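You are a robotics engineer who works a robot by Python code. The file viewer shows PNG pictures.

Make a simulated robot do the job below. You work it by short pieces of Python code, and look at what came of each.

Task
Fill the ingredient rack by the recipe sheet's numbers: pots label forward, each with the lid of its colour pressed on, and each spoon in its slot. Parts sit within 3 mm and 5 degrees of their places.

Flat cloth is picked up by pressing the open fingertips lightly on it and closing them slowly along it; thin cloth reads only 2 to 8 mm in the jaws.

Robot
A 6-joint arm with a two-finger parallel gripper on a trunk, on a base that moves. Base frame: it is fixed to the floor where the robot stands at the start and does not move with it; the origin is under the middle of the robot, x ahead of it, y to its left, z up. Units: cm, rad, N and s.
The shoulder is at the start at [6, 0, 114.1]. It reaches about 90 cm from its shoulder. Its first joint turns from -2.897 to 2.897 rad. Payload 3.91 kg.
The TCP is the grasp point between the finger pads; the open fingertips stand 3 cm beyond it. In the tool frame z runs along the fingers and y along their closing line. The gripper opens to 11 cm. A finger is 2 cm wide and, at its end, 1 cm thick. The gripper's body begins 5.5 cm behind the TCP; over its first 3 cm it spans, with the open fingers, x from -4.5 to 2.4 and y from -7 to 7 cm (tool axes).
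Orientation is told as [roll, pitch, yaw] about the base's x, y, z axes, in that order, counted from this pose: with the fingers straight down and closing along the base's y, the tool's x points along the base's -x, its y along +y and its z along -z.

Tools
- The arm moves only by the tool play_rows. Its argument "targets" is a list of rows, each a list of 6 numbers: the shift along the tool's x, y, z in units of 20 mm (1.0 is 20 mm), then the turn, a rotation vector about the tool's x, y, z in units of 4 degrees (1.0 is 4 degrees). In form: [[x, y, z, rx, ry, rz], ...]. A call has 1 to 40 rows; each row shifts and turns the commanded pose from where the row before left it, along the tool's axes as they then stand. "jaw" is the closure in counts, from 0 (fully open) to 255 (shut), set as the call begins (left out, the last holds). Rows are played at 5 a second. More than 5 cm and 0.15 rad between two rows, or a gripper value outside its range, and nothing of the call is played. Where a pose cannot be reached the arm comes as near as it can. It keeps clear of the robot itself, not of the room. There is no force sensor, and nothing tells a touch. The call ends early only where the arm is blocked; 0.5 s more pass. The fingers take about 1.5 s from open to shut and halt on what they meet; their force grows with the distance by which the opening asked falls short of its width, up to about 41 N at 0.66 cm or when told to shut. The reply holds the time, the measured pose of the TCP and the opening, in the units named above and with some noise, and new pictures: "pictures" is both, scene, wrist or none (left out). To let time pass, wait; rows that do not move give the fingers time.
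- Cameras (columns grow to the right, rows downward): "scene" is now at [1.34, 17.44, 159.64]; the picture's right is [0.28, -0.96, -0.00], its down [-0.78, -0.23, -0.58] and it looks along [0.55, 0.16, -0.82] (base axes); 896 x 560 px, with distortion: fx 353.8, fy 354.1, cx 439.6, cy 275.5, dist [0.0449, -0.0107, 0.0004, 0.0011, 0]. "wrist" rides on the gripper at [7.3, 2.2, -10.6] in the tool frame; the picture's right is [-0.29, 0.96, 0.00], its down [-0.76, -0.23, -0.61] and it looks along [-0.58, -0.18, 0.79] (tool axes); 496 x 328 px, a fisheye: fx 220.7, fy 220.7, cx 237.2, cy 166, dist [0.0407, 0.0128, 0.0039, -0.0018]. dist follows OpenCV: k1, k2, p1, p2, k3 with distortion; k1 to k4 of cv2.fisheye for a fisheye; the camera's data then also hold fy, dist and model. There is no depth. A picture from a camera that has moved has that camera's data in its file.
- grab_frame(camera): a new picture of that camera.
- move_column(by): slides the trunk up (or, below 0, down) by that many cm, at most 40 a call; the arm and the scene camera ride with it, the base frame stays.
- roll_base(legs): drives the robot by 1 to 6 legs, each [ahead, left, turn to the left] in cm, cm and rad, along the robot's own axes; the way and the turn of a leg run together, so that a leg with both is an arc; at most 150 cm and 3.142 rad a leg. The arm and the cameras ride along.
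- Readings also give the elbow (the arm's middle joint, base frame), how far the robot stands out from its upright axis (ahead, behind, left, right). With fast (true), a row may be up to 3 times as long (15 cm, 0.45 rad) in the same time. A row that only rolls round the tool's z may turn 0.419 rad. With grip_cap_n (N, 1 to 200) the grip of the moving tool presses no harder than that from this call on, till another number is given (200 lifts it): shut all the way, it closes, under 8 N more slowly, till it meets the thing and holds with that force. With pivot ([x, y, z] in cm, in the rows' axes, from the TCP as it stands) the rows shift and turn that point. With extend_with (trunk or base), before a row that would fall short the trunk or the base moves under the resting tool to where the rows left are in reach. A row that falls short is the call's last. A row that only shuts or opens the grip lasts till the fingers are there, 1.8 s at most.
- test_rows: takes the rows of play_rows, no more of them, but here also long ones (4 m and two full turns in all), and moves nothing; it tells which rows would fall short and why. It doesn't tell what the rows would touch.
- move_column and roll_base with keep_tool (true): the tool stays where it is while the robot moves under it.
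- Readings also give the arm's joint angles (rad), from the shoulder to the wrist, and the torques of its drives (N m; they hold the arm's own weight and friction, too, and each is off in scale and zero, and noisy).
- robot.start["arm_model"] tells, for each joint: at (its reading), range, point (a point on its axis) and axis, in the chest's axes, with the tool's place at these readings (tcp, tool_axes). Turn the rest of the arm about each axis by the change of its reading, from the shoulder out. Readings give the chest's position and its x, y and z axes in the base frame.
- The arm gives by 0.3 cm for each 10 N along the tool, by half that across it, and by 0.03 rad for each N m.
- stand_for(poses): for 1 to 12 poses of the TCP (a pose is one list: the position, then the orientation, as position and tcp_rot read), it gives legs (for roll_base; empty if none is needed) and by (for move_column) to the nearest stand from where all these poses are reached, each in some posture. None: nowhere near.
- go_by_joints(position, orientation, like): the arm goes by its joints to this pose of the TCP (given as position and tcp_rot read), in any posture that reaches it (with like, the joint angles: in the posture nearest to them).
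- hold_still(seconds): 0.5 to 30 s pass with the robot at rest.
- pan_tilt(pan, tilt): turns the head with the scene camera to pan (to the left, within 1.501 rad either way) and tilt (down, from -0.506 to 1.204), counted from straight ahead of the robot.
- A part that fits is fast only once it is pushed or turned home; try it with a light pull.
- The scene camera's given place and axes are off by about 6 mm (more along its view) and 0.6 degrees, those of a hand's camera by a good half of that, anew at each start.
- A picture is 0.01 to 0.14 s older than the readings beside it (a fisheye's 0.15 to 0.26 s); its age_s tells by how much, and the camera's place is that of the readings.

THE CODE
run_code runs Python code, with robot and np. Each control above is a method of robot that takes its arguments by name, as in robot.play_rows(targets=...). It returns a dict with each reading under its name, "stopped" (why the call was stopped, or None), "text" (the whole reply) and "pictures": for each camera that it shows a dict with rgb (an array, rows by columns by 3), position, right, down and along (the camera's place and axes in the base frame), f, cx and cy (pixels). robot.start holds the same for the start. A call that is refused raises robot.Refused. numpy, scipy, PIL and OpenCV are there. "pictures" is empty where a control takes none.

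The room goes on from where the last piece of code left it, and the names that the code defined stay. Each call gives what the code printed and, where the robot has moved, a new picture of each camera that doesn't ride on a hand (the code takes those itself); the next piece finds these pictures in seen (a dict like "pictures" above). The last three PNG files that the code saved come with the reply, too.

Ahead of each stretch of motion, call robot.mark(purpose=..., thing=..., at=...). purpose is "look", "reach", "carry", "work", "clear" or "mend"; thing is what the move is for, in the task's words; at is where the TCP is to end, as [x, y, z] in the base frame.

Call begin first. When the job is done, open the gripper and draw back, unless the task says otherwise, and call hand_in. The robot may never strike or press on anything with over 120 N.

Request:
begin()

```text
The code runs in /workdir/runs/start0.
time: 0.0
position: [40.61, -21.43, 114.63]
tcp_rot: [0.0, 0.001, 0.0]
gripper_width: 11.0
joint angles: [0.555, 0.358, 0.0, 1.55, 0.0, 1.232, -0.555]
joint torques: [-0.14, -13.27, 0.18, -7.24, 0.02, 0.08, 0.14]
elbow: [14.36, -5.19, 149.07]
trunk travel left (down, up): [-58.1, 0.9]
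robot x, y, heading: [0.04, 0.13, -0.001]
stands out: [45.9, 29.6, 29.6, 29.6]
chest position: [0.07, 0.1, 114.12]
chest axes: [[1.0, 0.0, -0.0004], [0.0, 1.0, 0.0], [0.0004, 0.0, 1.0]]
head pan, tilt: [0.288, 0.953]
at 0 s; pictures: scene
```

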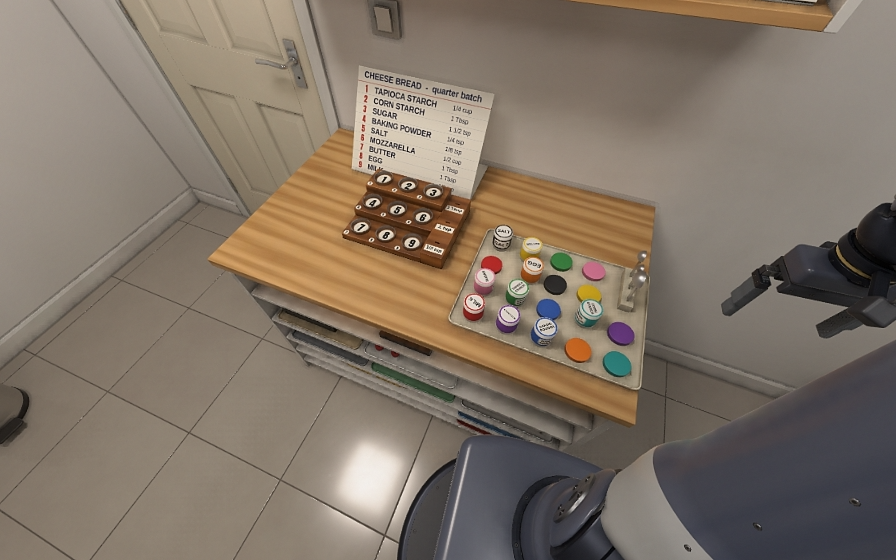

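```python
import numpy as np, cv2
from PIL import Image
s=robot.start
for k,v in s.items():
    if k=='pictures':
        for c,p in v.items():
            print(c,{kk:(vv if kk!='rgb' else vv.shape) for kk,vv in p.items()})
    else: print(k,v)
im=s['pictures']['scene']['rgb']
def crop(im,x0,y0,x1,y1,sc,name):
    c=cv2.resize(np.ascontiguousarray(im[y0:y1,x0:x1]),None,fx=sc,fy=sc,interpolation=cv2.INTER_CUBIC)
    Image.fromarray(c).save(name)
crop(im,330,55,510,280,5,'a.png')
crop(im,435,215,665,400,5,'b.png')
r=robot.grab_frame(camera='wrist')
print(r.keys())
Image.fromarray(r['pictures']['wrist']['rgb']).save('c.png')
print({kk:(vv if kk!='rgb' else vv.shape) for kk,vv in r['pictures']['wrist'].items()})
```

```text
stopped None
text time: 0.0
position: [40.61, -21.43, 114.63]
tcp_rot: [0.0, 0.001, 0.0]
gripper_width: 11.0
joint angles: [0.555, 0.358, 0.0, 1.55, 0.0, 1.232, -0.555]
joint torques: [-0.14, -13.27, 0.18, -7.24, 0.02, 0.08, 0.14]
elbow: [14.36, -5.19, 149.07]
trunk travel left (down, up): [-58.1, 0.9]
robot x, y, heading: [0.04, 0.13, -0.001]
stands out: [45.9, 29.6, 29.6, 29.6]
chest position: [0.07, 0.1, 114.12]
chest axes: [[1.0, 0.0, -0.0004], [0.0, 1.0, 0.0], [0.0004, 0.0, 1.0]]
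head pan, tilt: [0.288, 0.953]
time 0.0
position [40.61, -21.43, 114.63]
tcp_rot [0.0, 0.001, 0.0]
gripper_width 11.0
joint angles [0.555, 0.358, 0.0, 1.55, 0.0, 1.232, -0.555]
joint torques [-0.14, -13.27, 0.18, -7.24, 0.02, 0.08, 0.14]
elbow [14.36, -5.19, 149.07]
trunk travel left (down, up) [-58.1, 0.9]
robot x, y, heading [0.04, 0.13, -0.001]
stands out [45.9, 29.6, 29.6, 29.6]
chest position [0.07, 0.1, 114.12]
chest axes [[1.0, 0.0, -0.0004], [0.0, 1.0, 0.0], [0.0004, 0.0, 1.0]]
head pan, tilt [0.288, 0.953]
scene {'position': array([  1.34,  17.44, 159.64]), 'right': array([ 2.837e-01, -9.589e-01, -1.000e-04]), 'down': array([-0.7823, -0.2314, -0.5783]), 'along': array([ 0.5545,  0.1642, -0.8158]), 'f': 353.8, 'cx': 439.6, 'cy': 275.5, 'fy': 354.1, 'dist': array([ 0.0449, -0.0107,  0.0004,  0.0011,  0.    ]), 'model': 'radial', 'age_s': 0.023, 'rgb': (560, 896, 3)}
wrist {'position': array([ 33.42, -19.29, 125.35]), 'right': array([ 2.916e-01,  9.566e-01, -8.000e-04]), 'down': array([ 0.7594, -0.231 ,  0.6083]), 'along': array([ 0.5817, -0.1781, -0.7937]), 'f': 220.7, 'cx': 237.2, 'cy': 166.0, 'fy': 220.7, 'dist': array([ 0.0407,  0.0128,  0.0039, -0.0018]), 'model': 'fisheye', 'age_s': 0.209, 'rgb': (328, 496, 3)}
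arm_model {'at': [0.55501, 0.35867, 0.0, 1.55055, -0.00017, 1.23238, -0.55501], 'range': [[-2.86234, 2.86234], [-1.46608, 2.05949], [0.0, 0.0], [0.03491, 2.6529], [-2.86234, 2.86234], [-2.00713, 2.00713], [-3.00197, 3.00197]], 'point': [[5.96, 0.0, -16.54], [5.95, 0.0, 0.02], [9.2, -2.02, 10.25], [14.41, -5.25, 35.16], [22.18, -10.07, 28.76], [40.5, -21.43, 21.19], [40.51, -21.43, 14.19]], 'axis': [[0.0004, 0.0, -1.0], [0.5269, 0.8499, 0.0002], [0.0, 0.0, 0.0], [0.5269, 0.8499, 0.0002], [0.8019, -0.497, -0.3316], [0.5269, 0.8499, 0.0002], [0.0004, -0.0001, -1.0]], 'slides': [False, False, False, False, False, False, False], 'tcp': [40.51, -21.43, 0.69], 'tool_axes': [[-1.0, 0.0, -0.0004], [0.0, 1.0, -0.0001], [0.0004, -0.0001, -1.0]]}
dict_keys(['stopped', 'text', 'taken', 'pictures'])
{'position': array([ 33.42, -19.29, 125.35]), 'right': array([ 2.916e-01,  9.566e-01, -8.000e-04]), 'down': array([ 0.7594, -0.231 ,  0.6083]), 'along': array([ 0.5817, -0.1781, -0.7937]), 'f': 220.7, 'cx': 237.2, 'cy': 166.0, 'fy': 220.7, 'dist': array([ 0.0407,  0.0128,  0.0039, -0.0018]), 'model': 'fisheye', 'age_s': 0.209, 'rgb': (328, 496, 3)}
at 0 s; pictures: a.png, b.png, c.png
```

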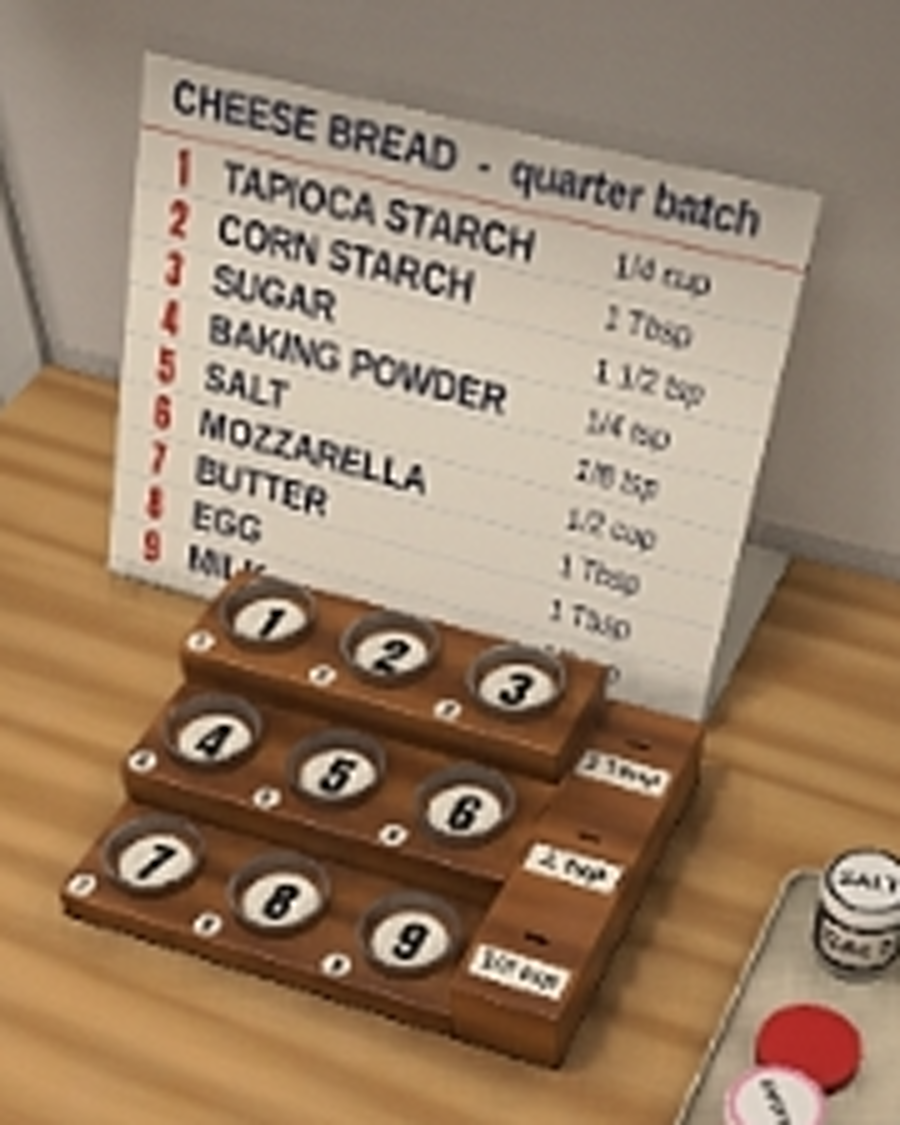

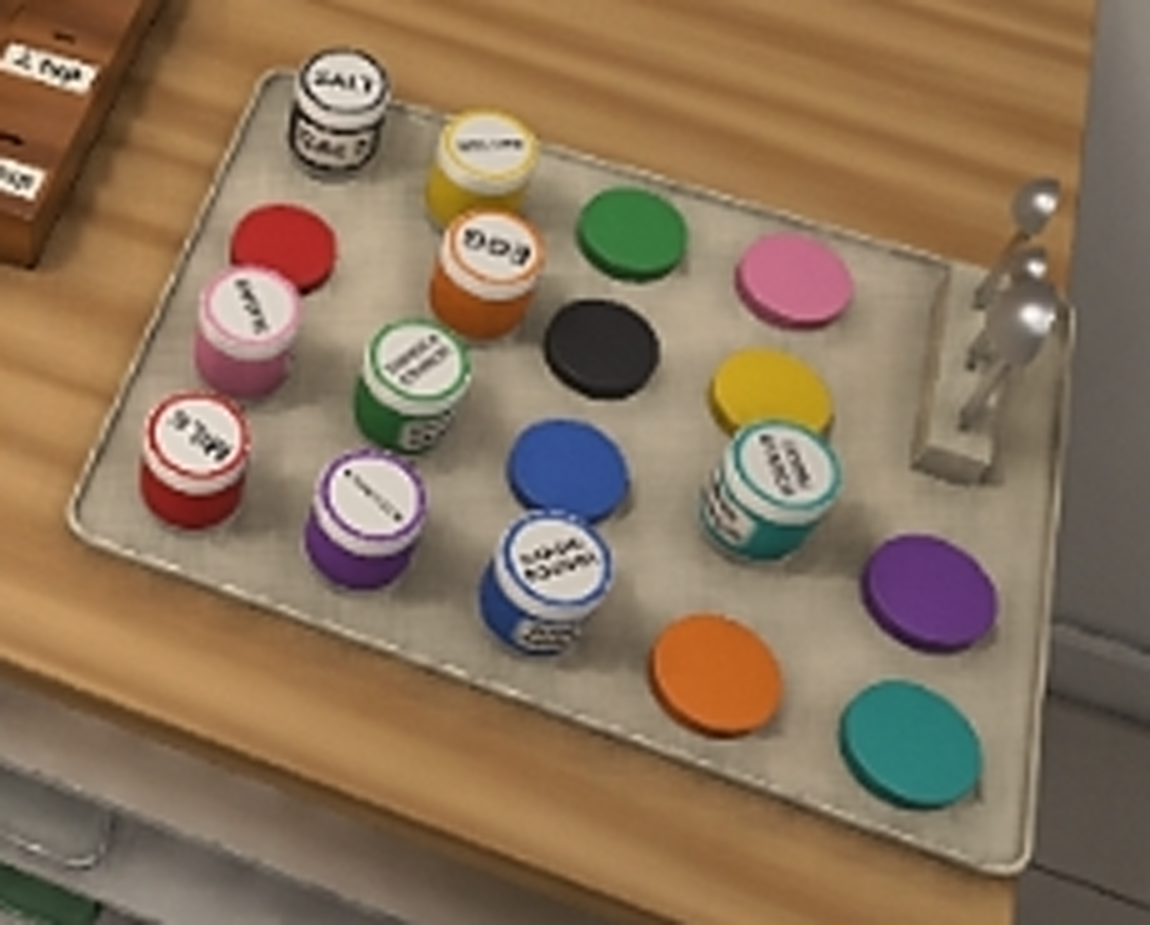

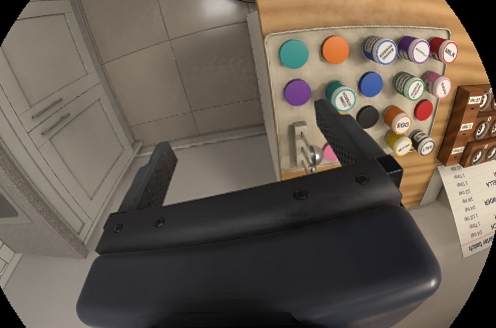

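```python
lib = r'''
import numpy as np, cv2, time, pickle
from PIL import Image
from scipy.spatial.transform import Rotation as Rot
from scipy.optimize import least_squares
def camR(c): 
    M=np.array([c['right'],c['down'],c['along']],float)
    U,_,Vt=np.linalg.svd(M); return U@Vt
def proj(c,P):
    P=np.asarray(P,float); sh=P.shape[:-1]
    q=(P.reshape(-1,3)-c['position'])@camR(c).T
    d=c['dist']
    if c['model']=='fisheye':
        r=np.hypot(q[:,0],q[:,1]); th=np.arctan2(r,q[:,2])
        td=th*(1+d[0]*th**2+d[1]*th**4+d[2]*th**6+d[3]*th**8)
        x=q[:,0]/np.maximum(r,1e-9)*td; y=q[:,1]/np.maximum(r,1e-9)*td
    else:
        a=q[:,0]/q[:,2]; b=q[:,1]/q[:,2]; r2=a*a+b*b
        k=1+d[0]*r2+d[1]*r2**2+d[4]*r2**3
        x=a*k+2*d[2]*a*b+d[3]*(r2+2*a*a); y=b*k+d[2]*(r2+2*b*b)+2*d[3]*a*b
    return np.stack([c['f']*x+c['cx'],c['fy']*y+c['cy']],-1).reshape(sh+(2,))
def ray(c,uv):
    uv=np.asarray(uv,float); sh=uv.shape[:-1]; uv=uv.reshape(-1,2)
    x=(uv[:,0]-c['cx'])/c['f']; y=(uv[:,1]-c['cy'])/c['fy']; d=c['dist']
    if c['model']=='fisheye':
        td=np.hypot(x,y); th=td.copy()
        for i in range(20): th=td/(1+d[0]*th**2+d[1]*th**4+d[2]*th**6+d[3]*th**8)
        s=np.sin(th)/np.maximum(td,1e-9); q=np.stack([x*s,y*s,np.cos(th)],-1)
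    else:
        a=x.copy(); b=y.copy()
        for i in range(20):
            r2=a*a+b*b; k=1+d[0]*r2+d[1]*r2**2+d[4]*r2**3
            a,b=(x-(2*d[2]*a*b+d[3]*(r2+2*a*a)))/k,(y-(d[2]*(r2+2*b*b)+2*d[3]*a*b))/k
        q=np.stack([a,b,np.ones_like(a)],-1); q/=np.linalg.norm(q,axis=1)[:,None]
    return (q@camR(c)).reshape(sh+(3,))
def onz(c,uv,z):
    d=ray(c,uv); t=(z-c['position'][2])/d[...,2]
    return c['position']+d*np.asarray(t)[...,None]
def tri(obs):
    A=np.zeros((3,3)); b=np.zeros(3)
    for c,uv in obs:
        d=ray(c,uv); M=np.eye(3)-np.outer(d,d); A+=M; b+=M@c['position']
    P=np.linalg.solve(A,b)
    return P,[np.round(proj(c,P)-uv,2) for c,uv in obs]
def save(im,name): Image.fromarray(np.clip(im,0,255).astype(np.uint8)).save(name)
def crop(im,x0,y0,x1,y1,sc,name=None,grid=0):
    c=cv2.resize(np.ascontiguousarray(im[y0:y1,x0:x1]).astype(np.float32),None,fx=sc,fy=sc,interpolation=cv2.INTER_CUBIC)
    c=np.clip(c,0,255).astype(np.uint8)
    if grid:
        for x in range((x0//grid+1)*grid,x1,grid):
            X=int((x-x0+.5)*sc); cv2.line(c,(X,0),(X,8),(255,255,0),1); cv2.putText(c,str(x),(X-12,20),0,.4,(255,255,0),1)
        for y in range((y0//grid+1)*grid,y1,grid):
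            Y=int((y-y0+.5)*sc); cv2.line(c,(0,Y),(8,Y),(255,255,0),1); cv2.putText(c,str(y),(10,Y+4),0,.4,(255,255,0),1)
    if name: save(c,name)
    return c
def ortho(c,z,x0,x1,y0,y1,ppc=20,name=None,grid=True):
    # top view: up = +x, left = +y
    xs=x1-(np.arange(int((x1-x0)*ppc))+.5)/ppc; ys=y1-(np.arange(int((y1-y0)*ppc))+.5)/ppc
    X,Y=np.meshgrid(xs,ys,indexing='ij'); uv=proj(c,np.stack([X,Y,np.full_like(X,z)],-1)).astype(np.float32)
    o=cv2.remap(c['rgb'].astype(np.float32),uv[...,0],uv[...,1],cv2.INTER_CUBIC); o=np.clip(o,0,255).astype(np.uint8)
    if grid:
        st=5 if ppc<35 else 1
        for x in range(int(np.ceil(x0/st))*st,int(x1)+1,st):
            r=int((x1-x)*ppc); cv2.line(o,(0,r),(10,r),(255,255,0),1); cv2.putText(o,str(x),(12,r+4),0,.4,(255,255,0),1)
        for y in range(int(np.ceil(y0/st))*st,int(y1)+1,st):
            r=int((y1-y)*ppc); cv2.line(o,(r,0),(r,10),(255,255,0),1); cv2.putText(o,str(y),(r-8,22),0,.4,(255,255,0),1)
    if name: save(o,name)
    return o
'''
open('lib.py','w').write(lib); exec(lib)
def snap(cam,n=6):
    ps=[robot.grab_frame(camera=cam)['pictures'][cam] for i in range(n)]
    c=dict(ps[-1]); c['rgb']=np.mean([p['rgb'].astype(np.float32) for p in ps],0)
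    for k in ['position','right','down','along']: c[k]=np.mean([p[k] for p in ps],0)
    c['sd']=np.std([p['position'] for p in ps],0); c['imsd']=np.std([p['rgb'].astype(np.float32) for p in ps],0).mean()
    return c
S0=snap('scene',8); W0=snap('wrist',8)
print(S0['sd'],S0['imsd'],W0['sd'],W0['imsd'])
crop(S0['rgb'],435,215,665,400,5,'a.png',10)
crop(W0['rgb'],255,15,496,200,5,'b.png',10)
print(robot.grab_frame(camera='wrist')['text'])
```

```text
[0. 0. 0.] 0.690236 [7.10542736e-15 3.55271368e-15 1.42108547e-14] 3.6478956
taken
at 0 s; pictures: a.png, b.png
```

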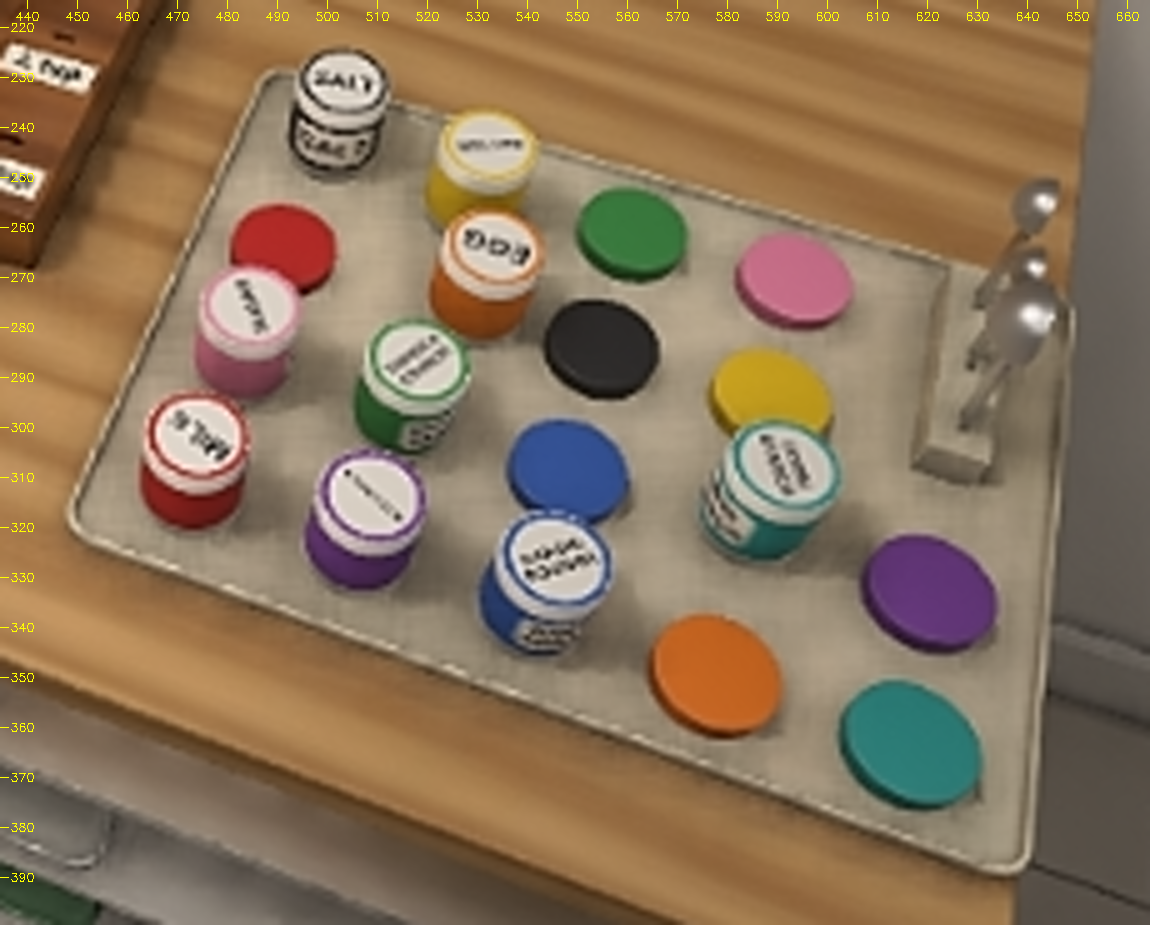

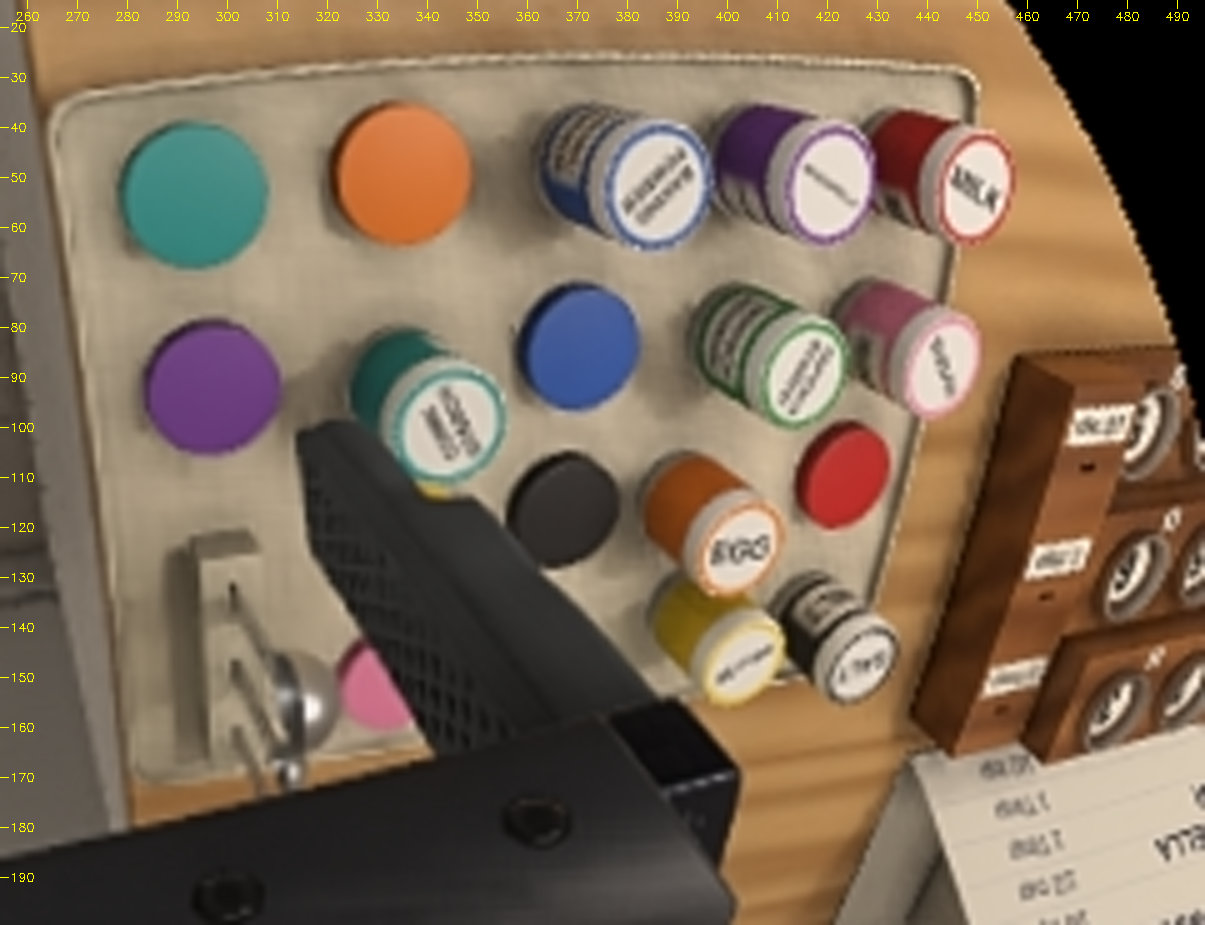

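```python
def sb(x,y): return np.array([435+x/5-.5,215+y/5-.5])
def wb(x,y): return np.array([255+x/5-.5,15+y/5-.5])
def sa(x,y): return np.array([330+x/5-.5,55+y/5-.5])
pts={'L teal':((912,741),(195,195)),'L orange':((717,671),(404,174)),'L purple':((931,588),(214,389)),'L blue':((569,468),(582,349)),'L black':((603,345),(566,512)),'L red':((284,246),(846,477)),
'P blue':((556,558),(658,185)),'P purple':((371,495),(830,182)),'P red':((197,435),(977,186)),'P teal':((786,465),(446,425)),'P green':((419,361),(806,373)),'P pink':((250,305),(941,365)),'P orange':((494,247),(742,549)),'P yellow':((489,146),(744,663)),'P black':((344,81),(863,660)),
'slot3':(((537-525)*1,(937-800)),(1088,467)),}
for k,(a,b) in pts.items():
    print(k,*[np.round(x,2) for x in tri([(S0,sb(*a)),(W0,wb(*b))])])
for k,a,b in [('s3',(537,937),(1088,467)),('s2',(589,836),(1046,596)),('s1',(638,746),(1002,709)),('6',(465,811),(1136,575)),('3',(517,689),(1116,710))]:
    print(k,*[np.round(x,2) for x in tri([(S0,sa(*a)),(W0,wb(*b))])])
```

```text
L teal [ 41.7  -11.4   83.87] [[-0.66 -1.71]
 [-1.38 -1.52]]
L orange [42.62 -3.14 83.73] [[-0.33 -1.34]
 [-0.97 -1.28]]
L purple [ 49.33 -12.12  84.31] [[-0.24 -1.13]
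 [-0.77 -1.1 ]]
L blue [51.36  4.34 83.62] [[-0.02 -0.65]
 [-0.36 -0.67]]
L black [59.03  3.5  83.77] [[ 0.03 -0.32]
 [-0.14 -0.34]]
L red [60.9  20.5  83.36] [[-0.  0.]
 [ 0.  0.]]
P blue [43.55  5.19 88.21] [[-0.1  -0.89]
 [-0.58 -0.95]]
P purple [44.44 13.61 87.99] [[-0.03 -0.6 ]
 [-0.35 -0.63]]
P red [45.3  22.01 87.97] [[ 0.   -0.56]
 [-0.29 -0.58]]
P teal [51.16 -4.26 88.51] [[-0.03 -0.7 ]
 [-0.4  -0.76]]
P green [52.18 12.69 88.31] [[ 0.03 -0.49]
 [-0.24 -0.53]]
P pink [53.3  21.19 87.89] [[ 0.01 -0.09]
 [-0.04 -0.09]]
P orange [60.01 10.18 88.36] [[ 0.04 -0.27]
 [-0.1  -0.29]]
P yellow [66.52 11.35 88.36] [[ 0.01 -0.03]
 [-0.01 -0.04]]
P black [68.74 19.47 88.28] [[-0.16  0.67]
 [ 0.19  0.71]]
slot3 [61.64 36.07 86.33] [[-0.03  0.17]
 [ 0.06  0.17]]
s3 [61.64 36.07 86.33] [[-0.03  0.17]
 [ 0.06  0.17]]
s2 [69.55 35.37 86.42] [[-0.07  0.32]
 [ 0.09  0.31]]
s1 [77.3  34.57 86.48] [[-0.09  0.34]
 [ 0.08  0.33]]
6 [69.05 42.54 87.11] [[ 0.07 -0.37]
 [-0.1  -0.35]]
3 [76.97 41.85 89.49] [[ 0.05 -0.19]
 [-0.04 -0.18]]
at 0 s; pictures: none, as the robot has not moved
```

```python
ortho(S0,83.8,35,75,-20,28,24,'a.png')
ortho(S0,86.4,52,90,28,68,26,'b.png')
ortho(W0,88.2,35,75,-20,28,24,'c.png')
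```

```text
at 0 s; pictures: a.png, b.png, c.png
```

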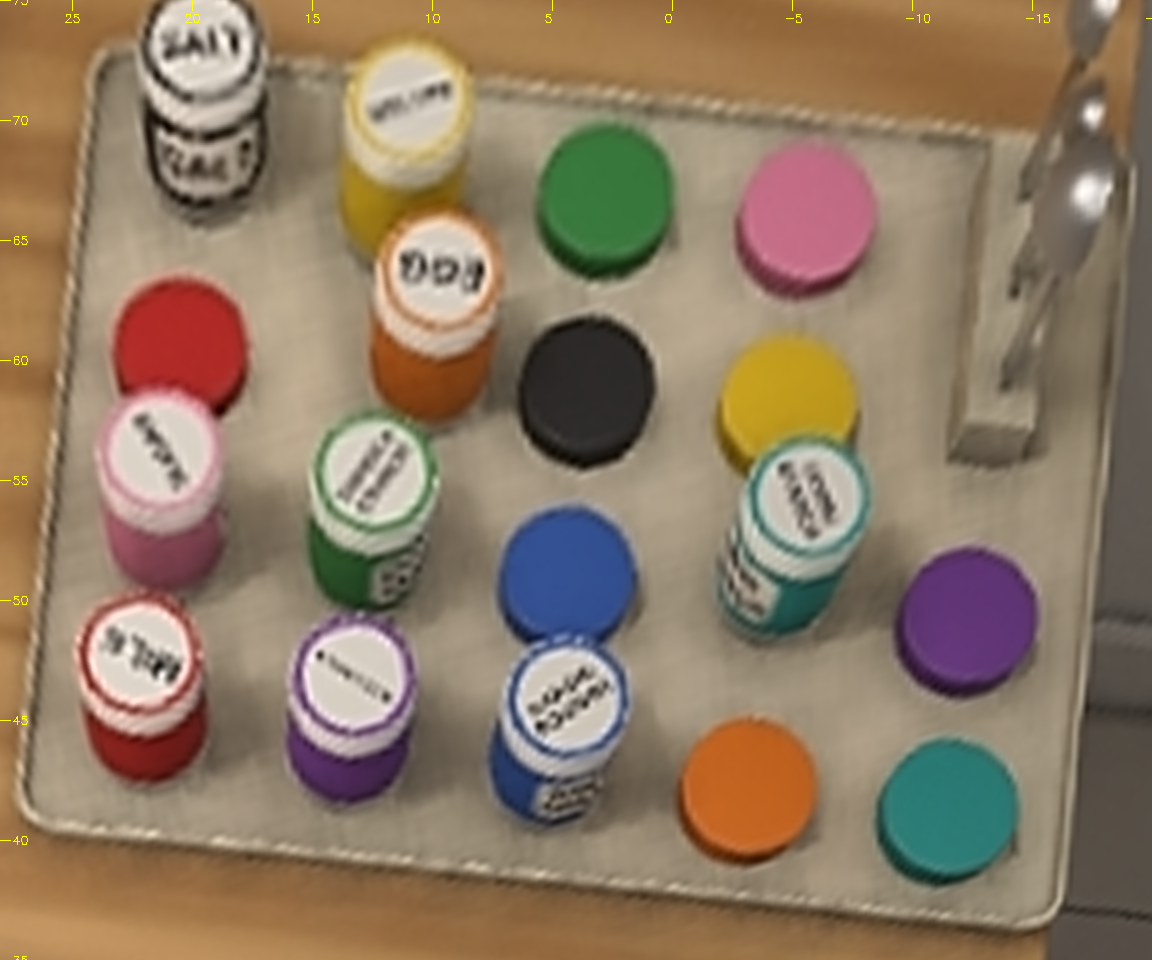

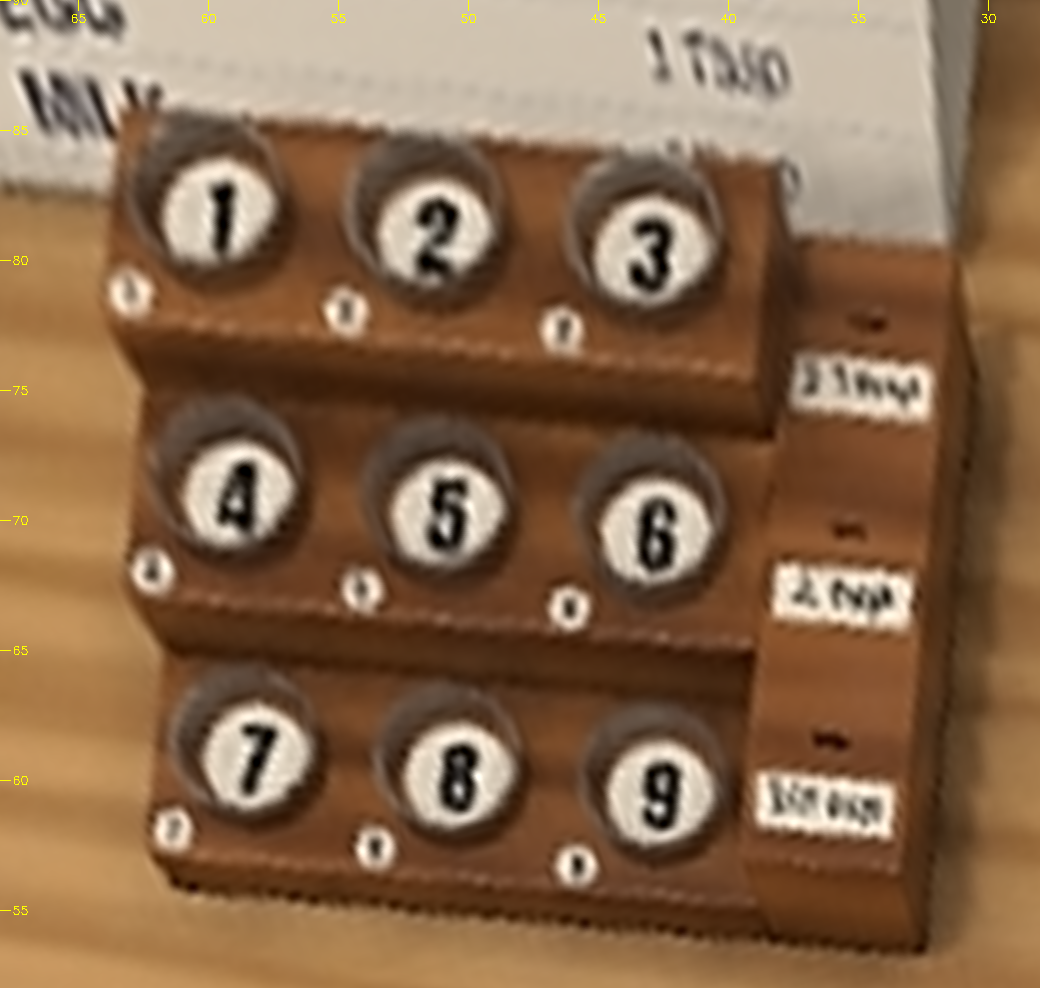

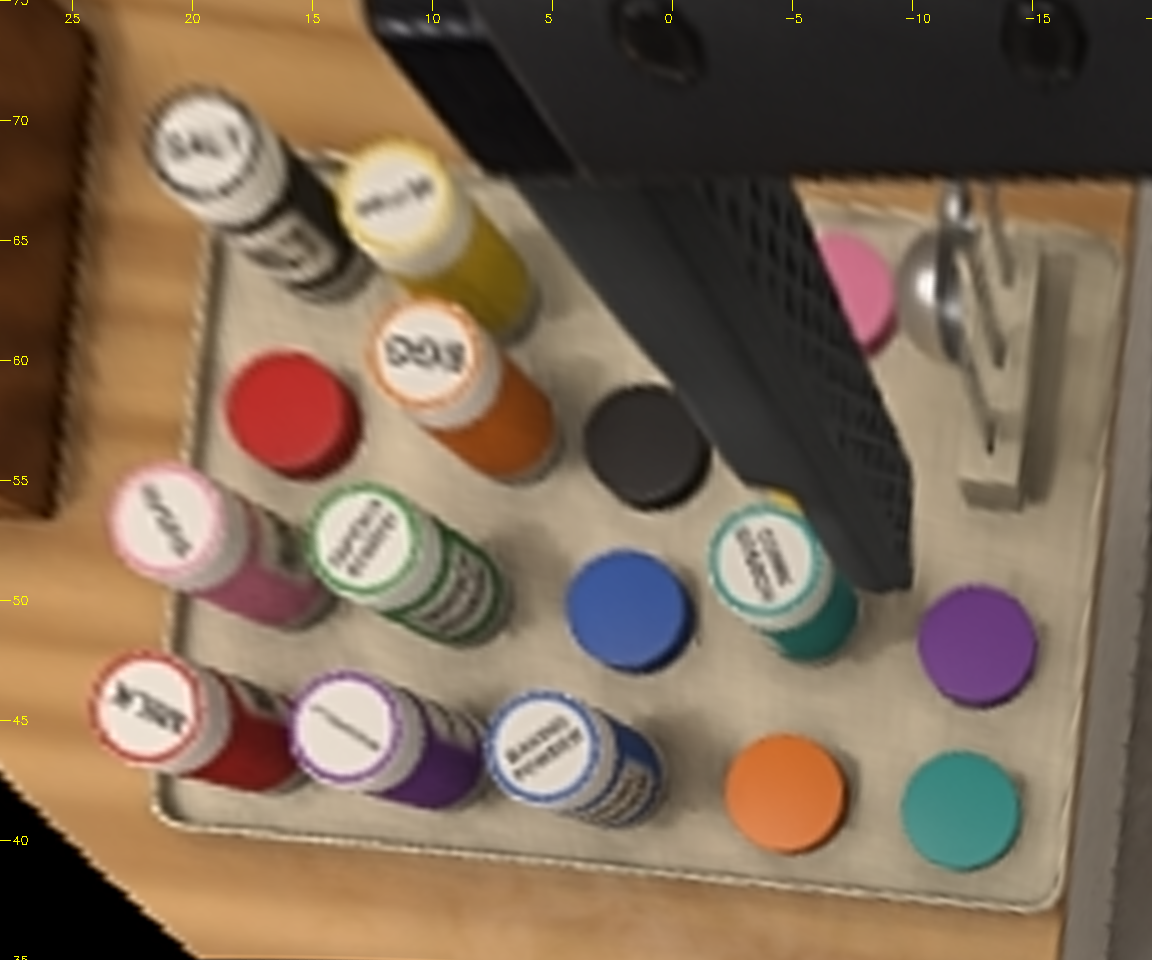

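```python
crop(S0['rgb'],195,230,455,450,4,'a.png',10)
crop(S0['rgb'],420,340,680,500,4,'b.png',10)
crop(S0['rgb'],320,0,896,230,2,'c.png',20)
for n,uv,z in [('tl',(208.5,259),82.5),('tr',(636,422),82.5),('bl',(338,128),82.5),('br',(656,206),82.5),('foot',(305,362),0),('wallfloor',(660,362),0),('wallfloor2',(200,202),0),('sheetL',(352,169),82.5),('sheetR',(471,199),82.5),('sheet back',(488,166),82.5)]:
    print(n,onz(S0,uv,z).round(1))
print(robot.stand_for(poses=[[78.6,58.3,99,0,0,0],[66,-5.6,86,0,0,0],[41.7,-11.4,86,0,0,0],[45,22,88,0,0,0]]))
```

```text
tl [41.2 94.9 82.5]
tr [ 30.1 -15.7  82.5]
bl [107.8  88.6  82.5]
br [ 97.3 -22.8  82.5]
foot [44.4 96.   0. ]
wallfloor [ 91.7 -62.4   0. ]
wallfloor2 [121.5 211.9   0. ]
sheetL [87.6 73.8 82.5]
sheetR [84.8 31.9 82.5]
sheet back [102.2  30.1  82.5]
{'stopped': None, 'text': 'legs: None\nby: None', 'legs': None, 'by': None, 'pictures': {}}
at 0 s; pictures: scene, a.png, b.png, c.png
```

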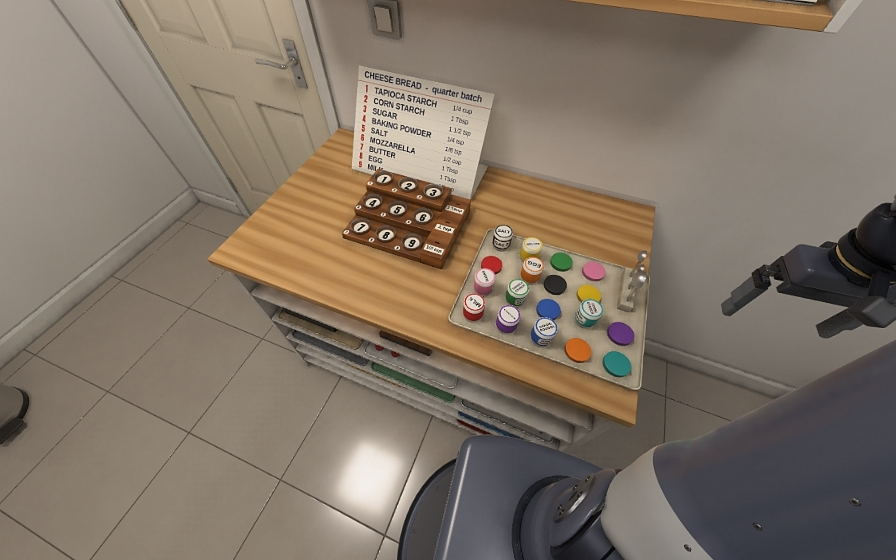

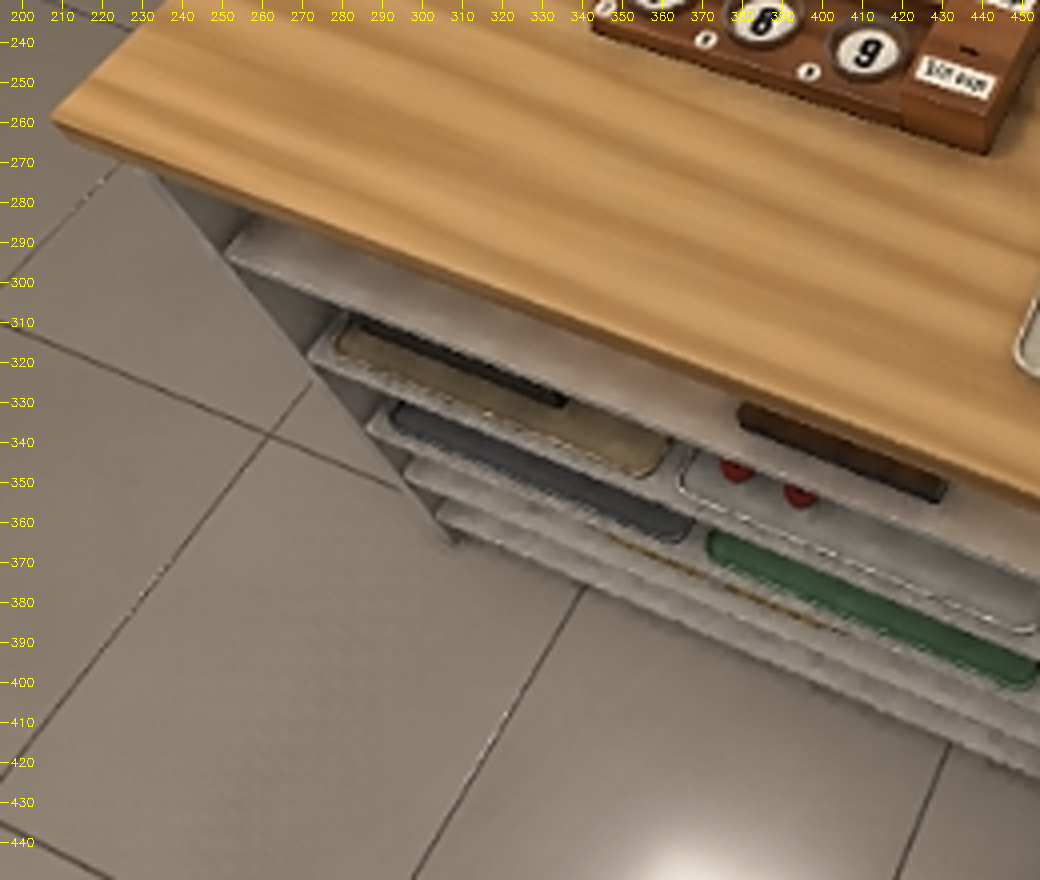

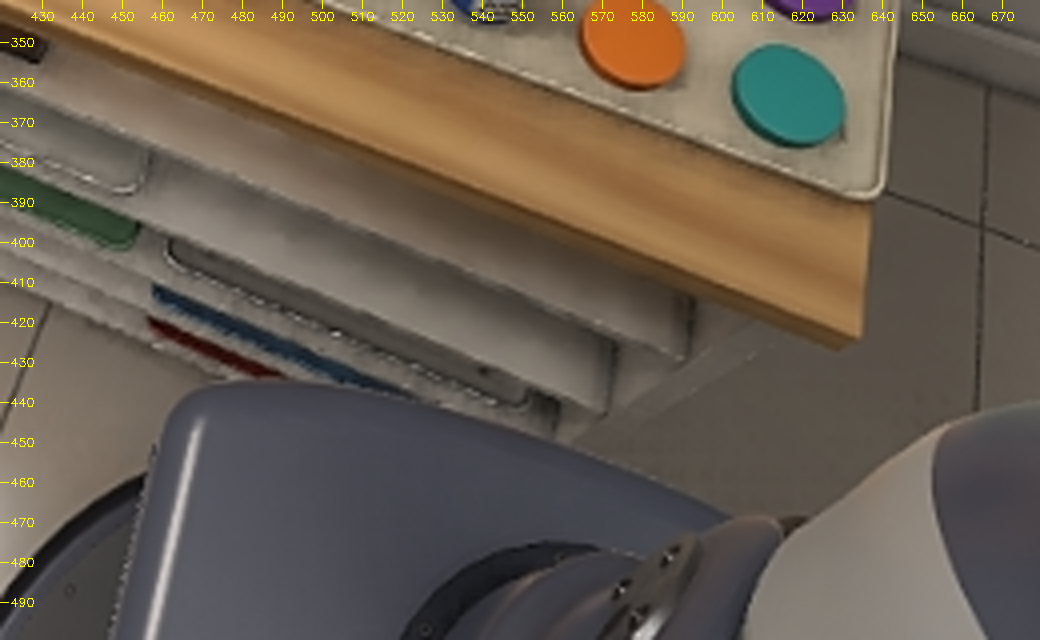

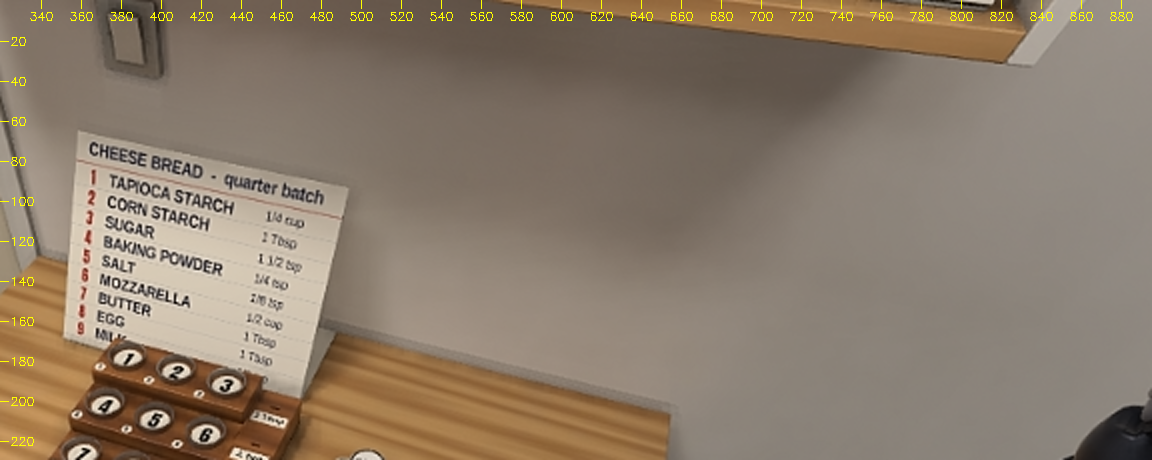

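```python
lib2=r'''
R0=np.diag([-1.,1.,-1.])
def rpy2R(r): return Rot.from_euler('xyz',r).as_matrix()@R0
def R2rpy(R): return Rot.from_matrix(R@R0.T).as_euler('xyz')
def Rz(a): return Rot.from_euler('z',a).as_matrix()
def TR(yaw,tilt=0.):
    # degrees; tilt>0: fingers point outward (along the yaw direction)
    return Rz(np.radians(yaw))@Rot.from_euler('y',-np.radians(tilt)).as_matrix()@R0
def fk(q,chest=np.zeros(3),CA=np.eye(3)):
    m=AM; R=np.eye(3); t=np.zeros(3); out=[]
    for i in range(7):
        a=np.array(m['axis'][i],float); p=np.array(m['point'][i],float); out.append(R@p+t)
        if np.linalg.norm(a)<.5: continue
        Ri=Rot.from_rotvec(a/np.linalg.norm(a)*(q[i]-m['at'][i])).as_matrix()
        t=t+R@(p-Ri@p); R=R@Ri
    P=R@np.array(m['tcp'])+t; Rt=R@np.array(m['tool_axes']).T
    return chest+CA@P,CA@Rt,[chest+CA@o for o in out]
def ik(P,R,q0,chest,CA=np.eye(3)):
    idx=[0,1,3,4,5,6]; rg=np.array(AM['range'])[idx]
    def f(x):
        q=np.zeros(7); q[idx]=x; p,r,_=fk(q,chest,CA)
        return np.r_[p-P,20*Rot.from_matrix(r@R.T).as_rotvec()]
    x0=np.clip(np.array(q0)[idx],rg[:,0]+1e-3,rg[:,1]-1e-3)
    s=least_squares(f,x0,bounds=(rg[:,0],rg[:,1])); q=np.zeros(7); q[idx]=s.x
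    return q,np.linalg.norm(s.fun)
'''
AM=robot.start['arm_model']; open('lib2.py','w').write(lib2); exec(lib2)
print(TR(0,15)[:,2])
for uv in [(307.5,365.5),(440,410),(400,399)]: print(onz(S0,uv,0).round(1))
for base in [(4.5,38),(5,41)]:
    ch=np.array([base[0],base[1],114.1]); print(base)
    for n,P,yaw,t in [('w1',(78.6,58.3,99),-5.7,15),('w1 0',(78.6,58.3,99),-5.7,10),('w2',(77.8,50.1,99),-5.7,10),('w3',(77,42,99),-5.7,0),('pinkL',(66,-5.6,86),-40,15),('greenL',(66.8,2.7,86),-35,15),('spoon3',(66,-14.5,89),-5.7,45),('spoon1',(58,-14,89),-5.7,45),('slot1',(77.3,34.6,91),84.3,45),('slot1-',(77.3,34.6,91),-95.7,45),('redP',(45,22,88),150,0),('tealP',(51,-4,88),-80,10)]:
        q,e=ik(np.array(P,float),TR(yaw,t),[0,.8,0,1.2,0,1.1,0],ch); print(n,q.round(2),round(e,2))
crop(S0['rgb'],700,190,896,350,6,'a.png',10)
crop(S0['rgb'],605,240,665,320,12,'b.png',10)
crop(W0['rgb'],280,110,340,185,12,'c.png',10)
```

```text
[ 0.25881905  0.         -0.96592583]
[43.2 94.   0. ]
[41.4 29.2  0. ]
[40.9 47.4  0. ]
(4.5, 38)
w1 [-0.32  1.26  0.    0.5  -0.12  1.15  0.45] 0.0
w1 0 [-0.31  1.34  0.    0.34 -0.07  1.31  0.42] 0.0
w2 [-0.19  1.21  0.    0.59 -0.05  1.17  0.31] 0.0
w3 [-0.06  1.27  0.    0.45 -0.    1.42  0.16] 0.0
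pinkL [ 0.66  1.44  0.    0.54 -0.01  0.9   0.04] 0.0
greenL [ 0.56  1.31  0.    0.82 -0.02  0.74  0.07] 0.0
spoon3 [ 0.89  1.5   0.    0.49  0.85  0.74 -1.32] 0.0
spoon1 [ 0.99  1.34  0.    0.85  1.04  0.69 -1.64] 0.0
slot1 [ 0.27  1.56  0.    0.3   0.77  1.49 -1.89] 0.0
slot1- [-0.16  1.66  0.    0.08 -0.75  1.63  1.87] 0.0
redP [ 0.42  0.87  0.    1.81 -0.04  0.46 -3.  ] 0.35
tealP [ 0.77  1.14  0.    1.14 -0.15  0.73  0.74] 0.0
(5, 41)
w1 [-0.28  1.21  0.    0.61 -0.11  1.09  0.42] 0.0
w1 0 [-0.27  1.27  0.    0.47 -0.07  1.24  0.38] 0.0
w2 [-0.15  1.17  0.    0.67 -0.05  1.13  0.26] 0.0
w3 [-0.02  1.25  0.    0.51 -0.    1.39  0.11] 0.0
pinkL [ 0.7   1.5   0.    0.41  0.    0.97 -0.01] 0.0
greenL [ 0.6   1.35  0.    0.75 -0.    0.79  0.01] 0.0
spoon3 [ 0.93  1.59  0.    0.28  0.77  0.84 -1.23] 0.0
spoon1 [ 1.02  1.4   0.    0.71  0.97  0.76 -1.56] 0.0
slot1 [ 0.31  1.58  0.    0.25  0.76  1.54 -1.9 ] 0.0
slot1- [-0.12  1.58  0.    0.24 -0.76  1.54  1.9 ] 0.0
redP [ 0.48  0.88  0.    1.79 -0.09  0.47 -3.  ] 0.92
tealP [ 0.81  1.17  0.    1.05 -0.14  0.78  0.68] 0.0
at 0 s; pictures: a.png, b.png, c.png
```

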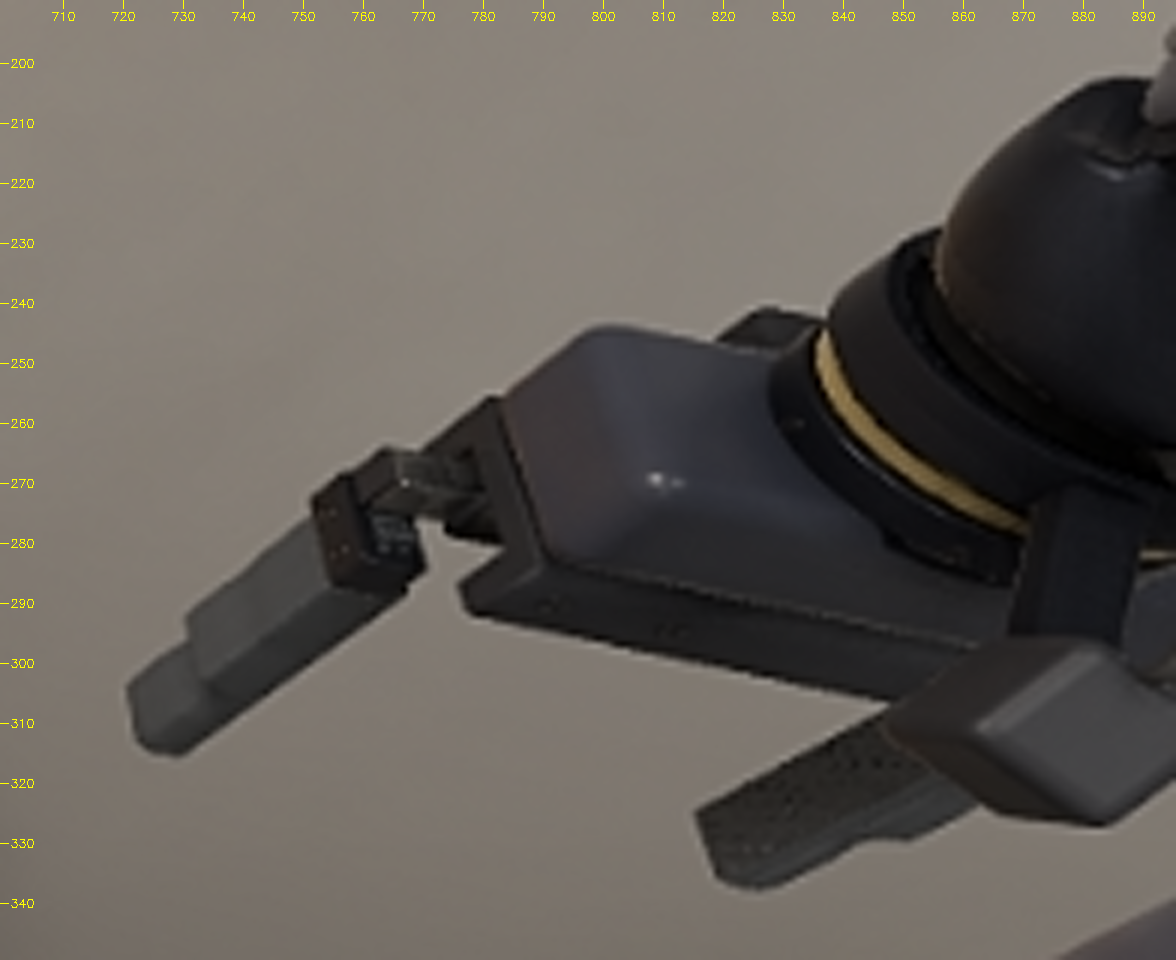

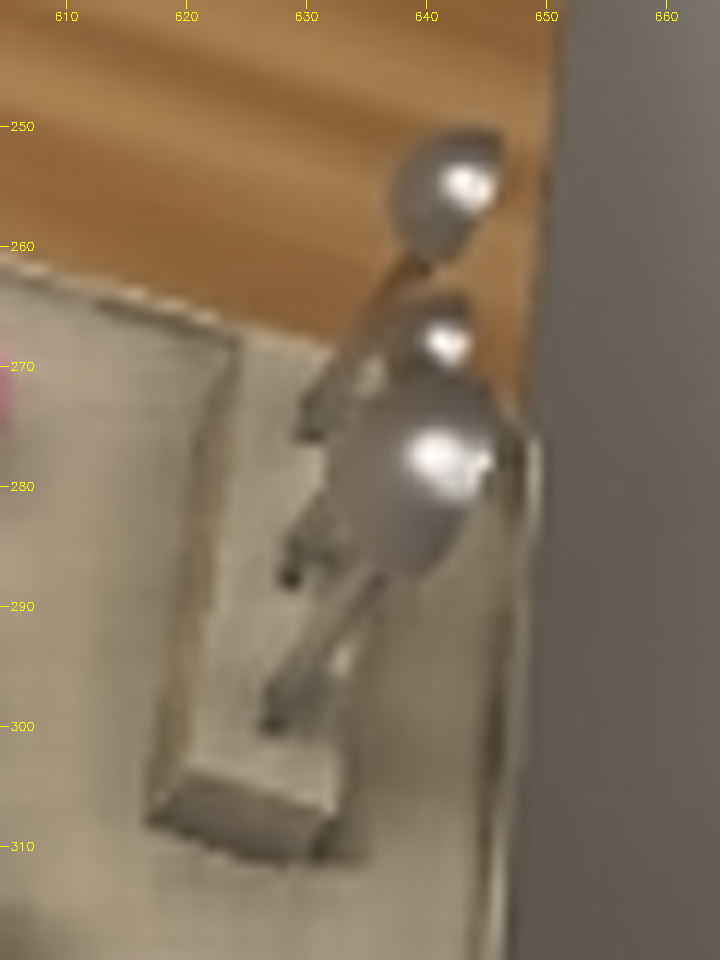

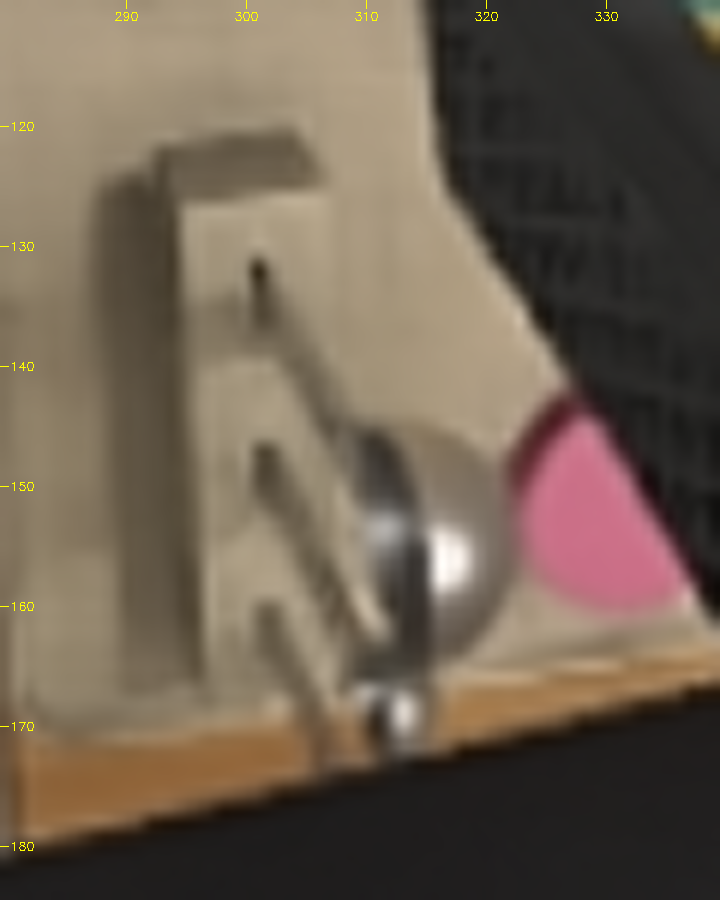

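```python
robot.mark(purpose='reach',thing='tapioca starch pot',at=[46.1,16.6,114.6])
r=robot.roll_base(legs=[[5.5,38,0]])
print(r['text'])
S1=snap('scene',8); W1=snap('wrist',10)
print({k:v for k,v in S1.items() if k!='rgb'}); print({k:v for k,v in W1.items() if k!='rgb'})
crop(W1['rgb'],0,0,496,328,2.5,'a.png',20)
```

```text
time: 2.5
position: [46.22, 16.47, 114.69]
tcp_rot: [0.001, 0.001, 0.008]
gripper_width: 11.0
joint angles: [0.555, 0.36, 0.0, 1.55, 0.0, 1.232, -0.555]
joint torques: [-0.45, -13.83, 0.31, -7.13, 0.12, 0.16, 0.12]
elbow: [20.15, 32.6, 149.39]
trunk travel left (down, up): [-58.1, 0.9]
robot x, y, heading: [5.6, 37.62, 0.011]
stands out: [45.9, 29.6, 29.6, 29.6]
chest position: [5.49, 37.69, 114.12]
chest axes: [[1.0, 0.0089, -0.0004], [-0.0089, 1.0, 0.0003], [0.0004, -0.0003, 1.0]]
head pan, tilt: [0.288, 0.953]
{'position': array([  6.61,  55.1 , 159.64]), 'right': array([ 2.922e-01, -9.564e-01, -4.000e-04]), 'down': array([-0.7802, -0.2381, -0.5784]), 'along': array([ 0.5531,  0.1693, -0.8157]), 'f': 353.8, 'cx': 439.6, 'cy': 275.5, 'fy': 354.1, 'dist': array([ 0.0449, -0.0107,  0.0004,  0.0011,  0.    ]), 'model': 'radial', 'age_s': 0.044, 'sd': array([0.00000000e+00, 7.10542736e-15, 0.00000000e+00]), 'imsd': np.float32(0.69044095)}
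{'position': array([ 38.99,  18.67, 125.28]), 'right': array([ 0.2815,  0.9596, -0.0011]), 'down': array([ 0.763 , -0.2232,  0.6067]), 'along': array([ 0.5819, -0.1717, -0.7949]), 'f': 220.7, 'cx': 237.2, 'cy': 166.0, 'fy': 220.7, 'dist': array([ 0.0407,  0.0128,  0.0039, -0.0018]), 'model': 'fisheye', 'age_s': 0.196, 'sd': array([0.00000000e+00, 3.55271368e-15, 0.00000000e+00]), 'imsd': np.float32(3.8082266)}
at 3 s; pictures: scene, a.png
```

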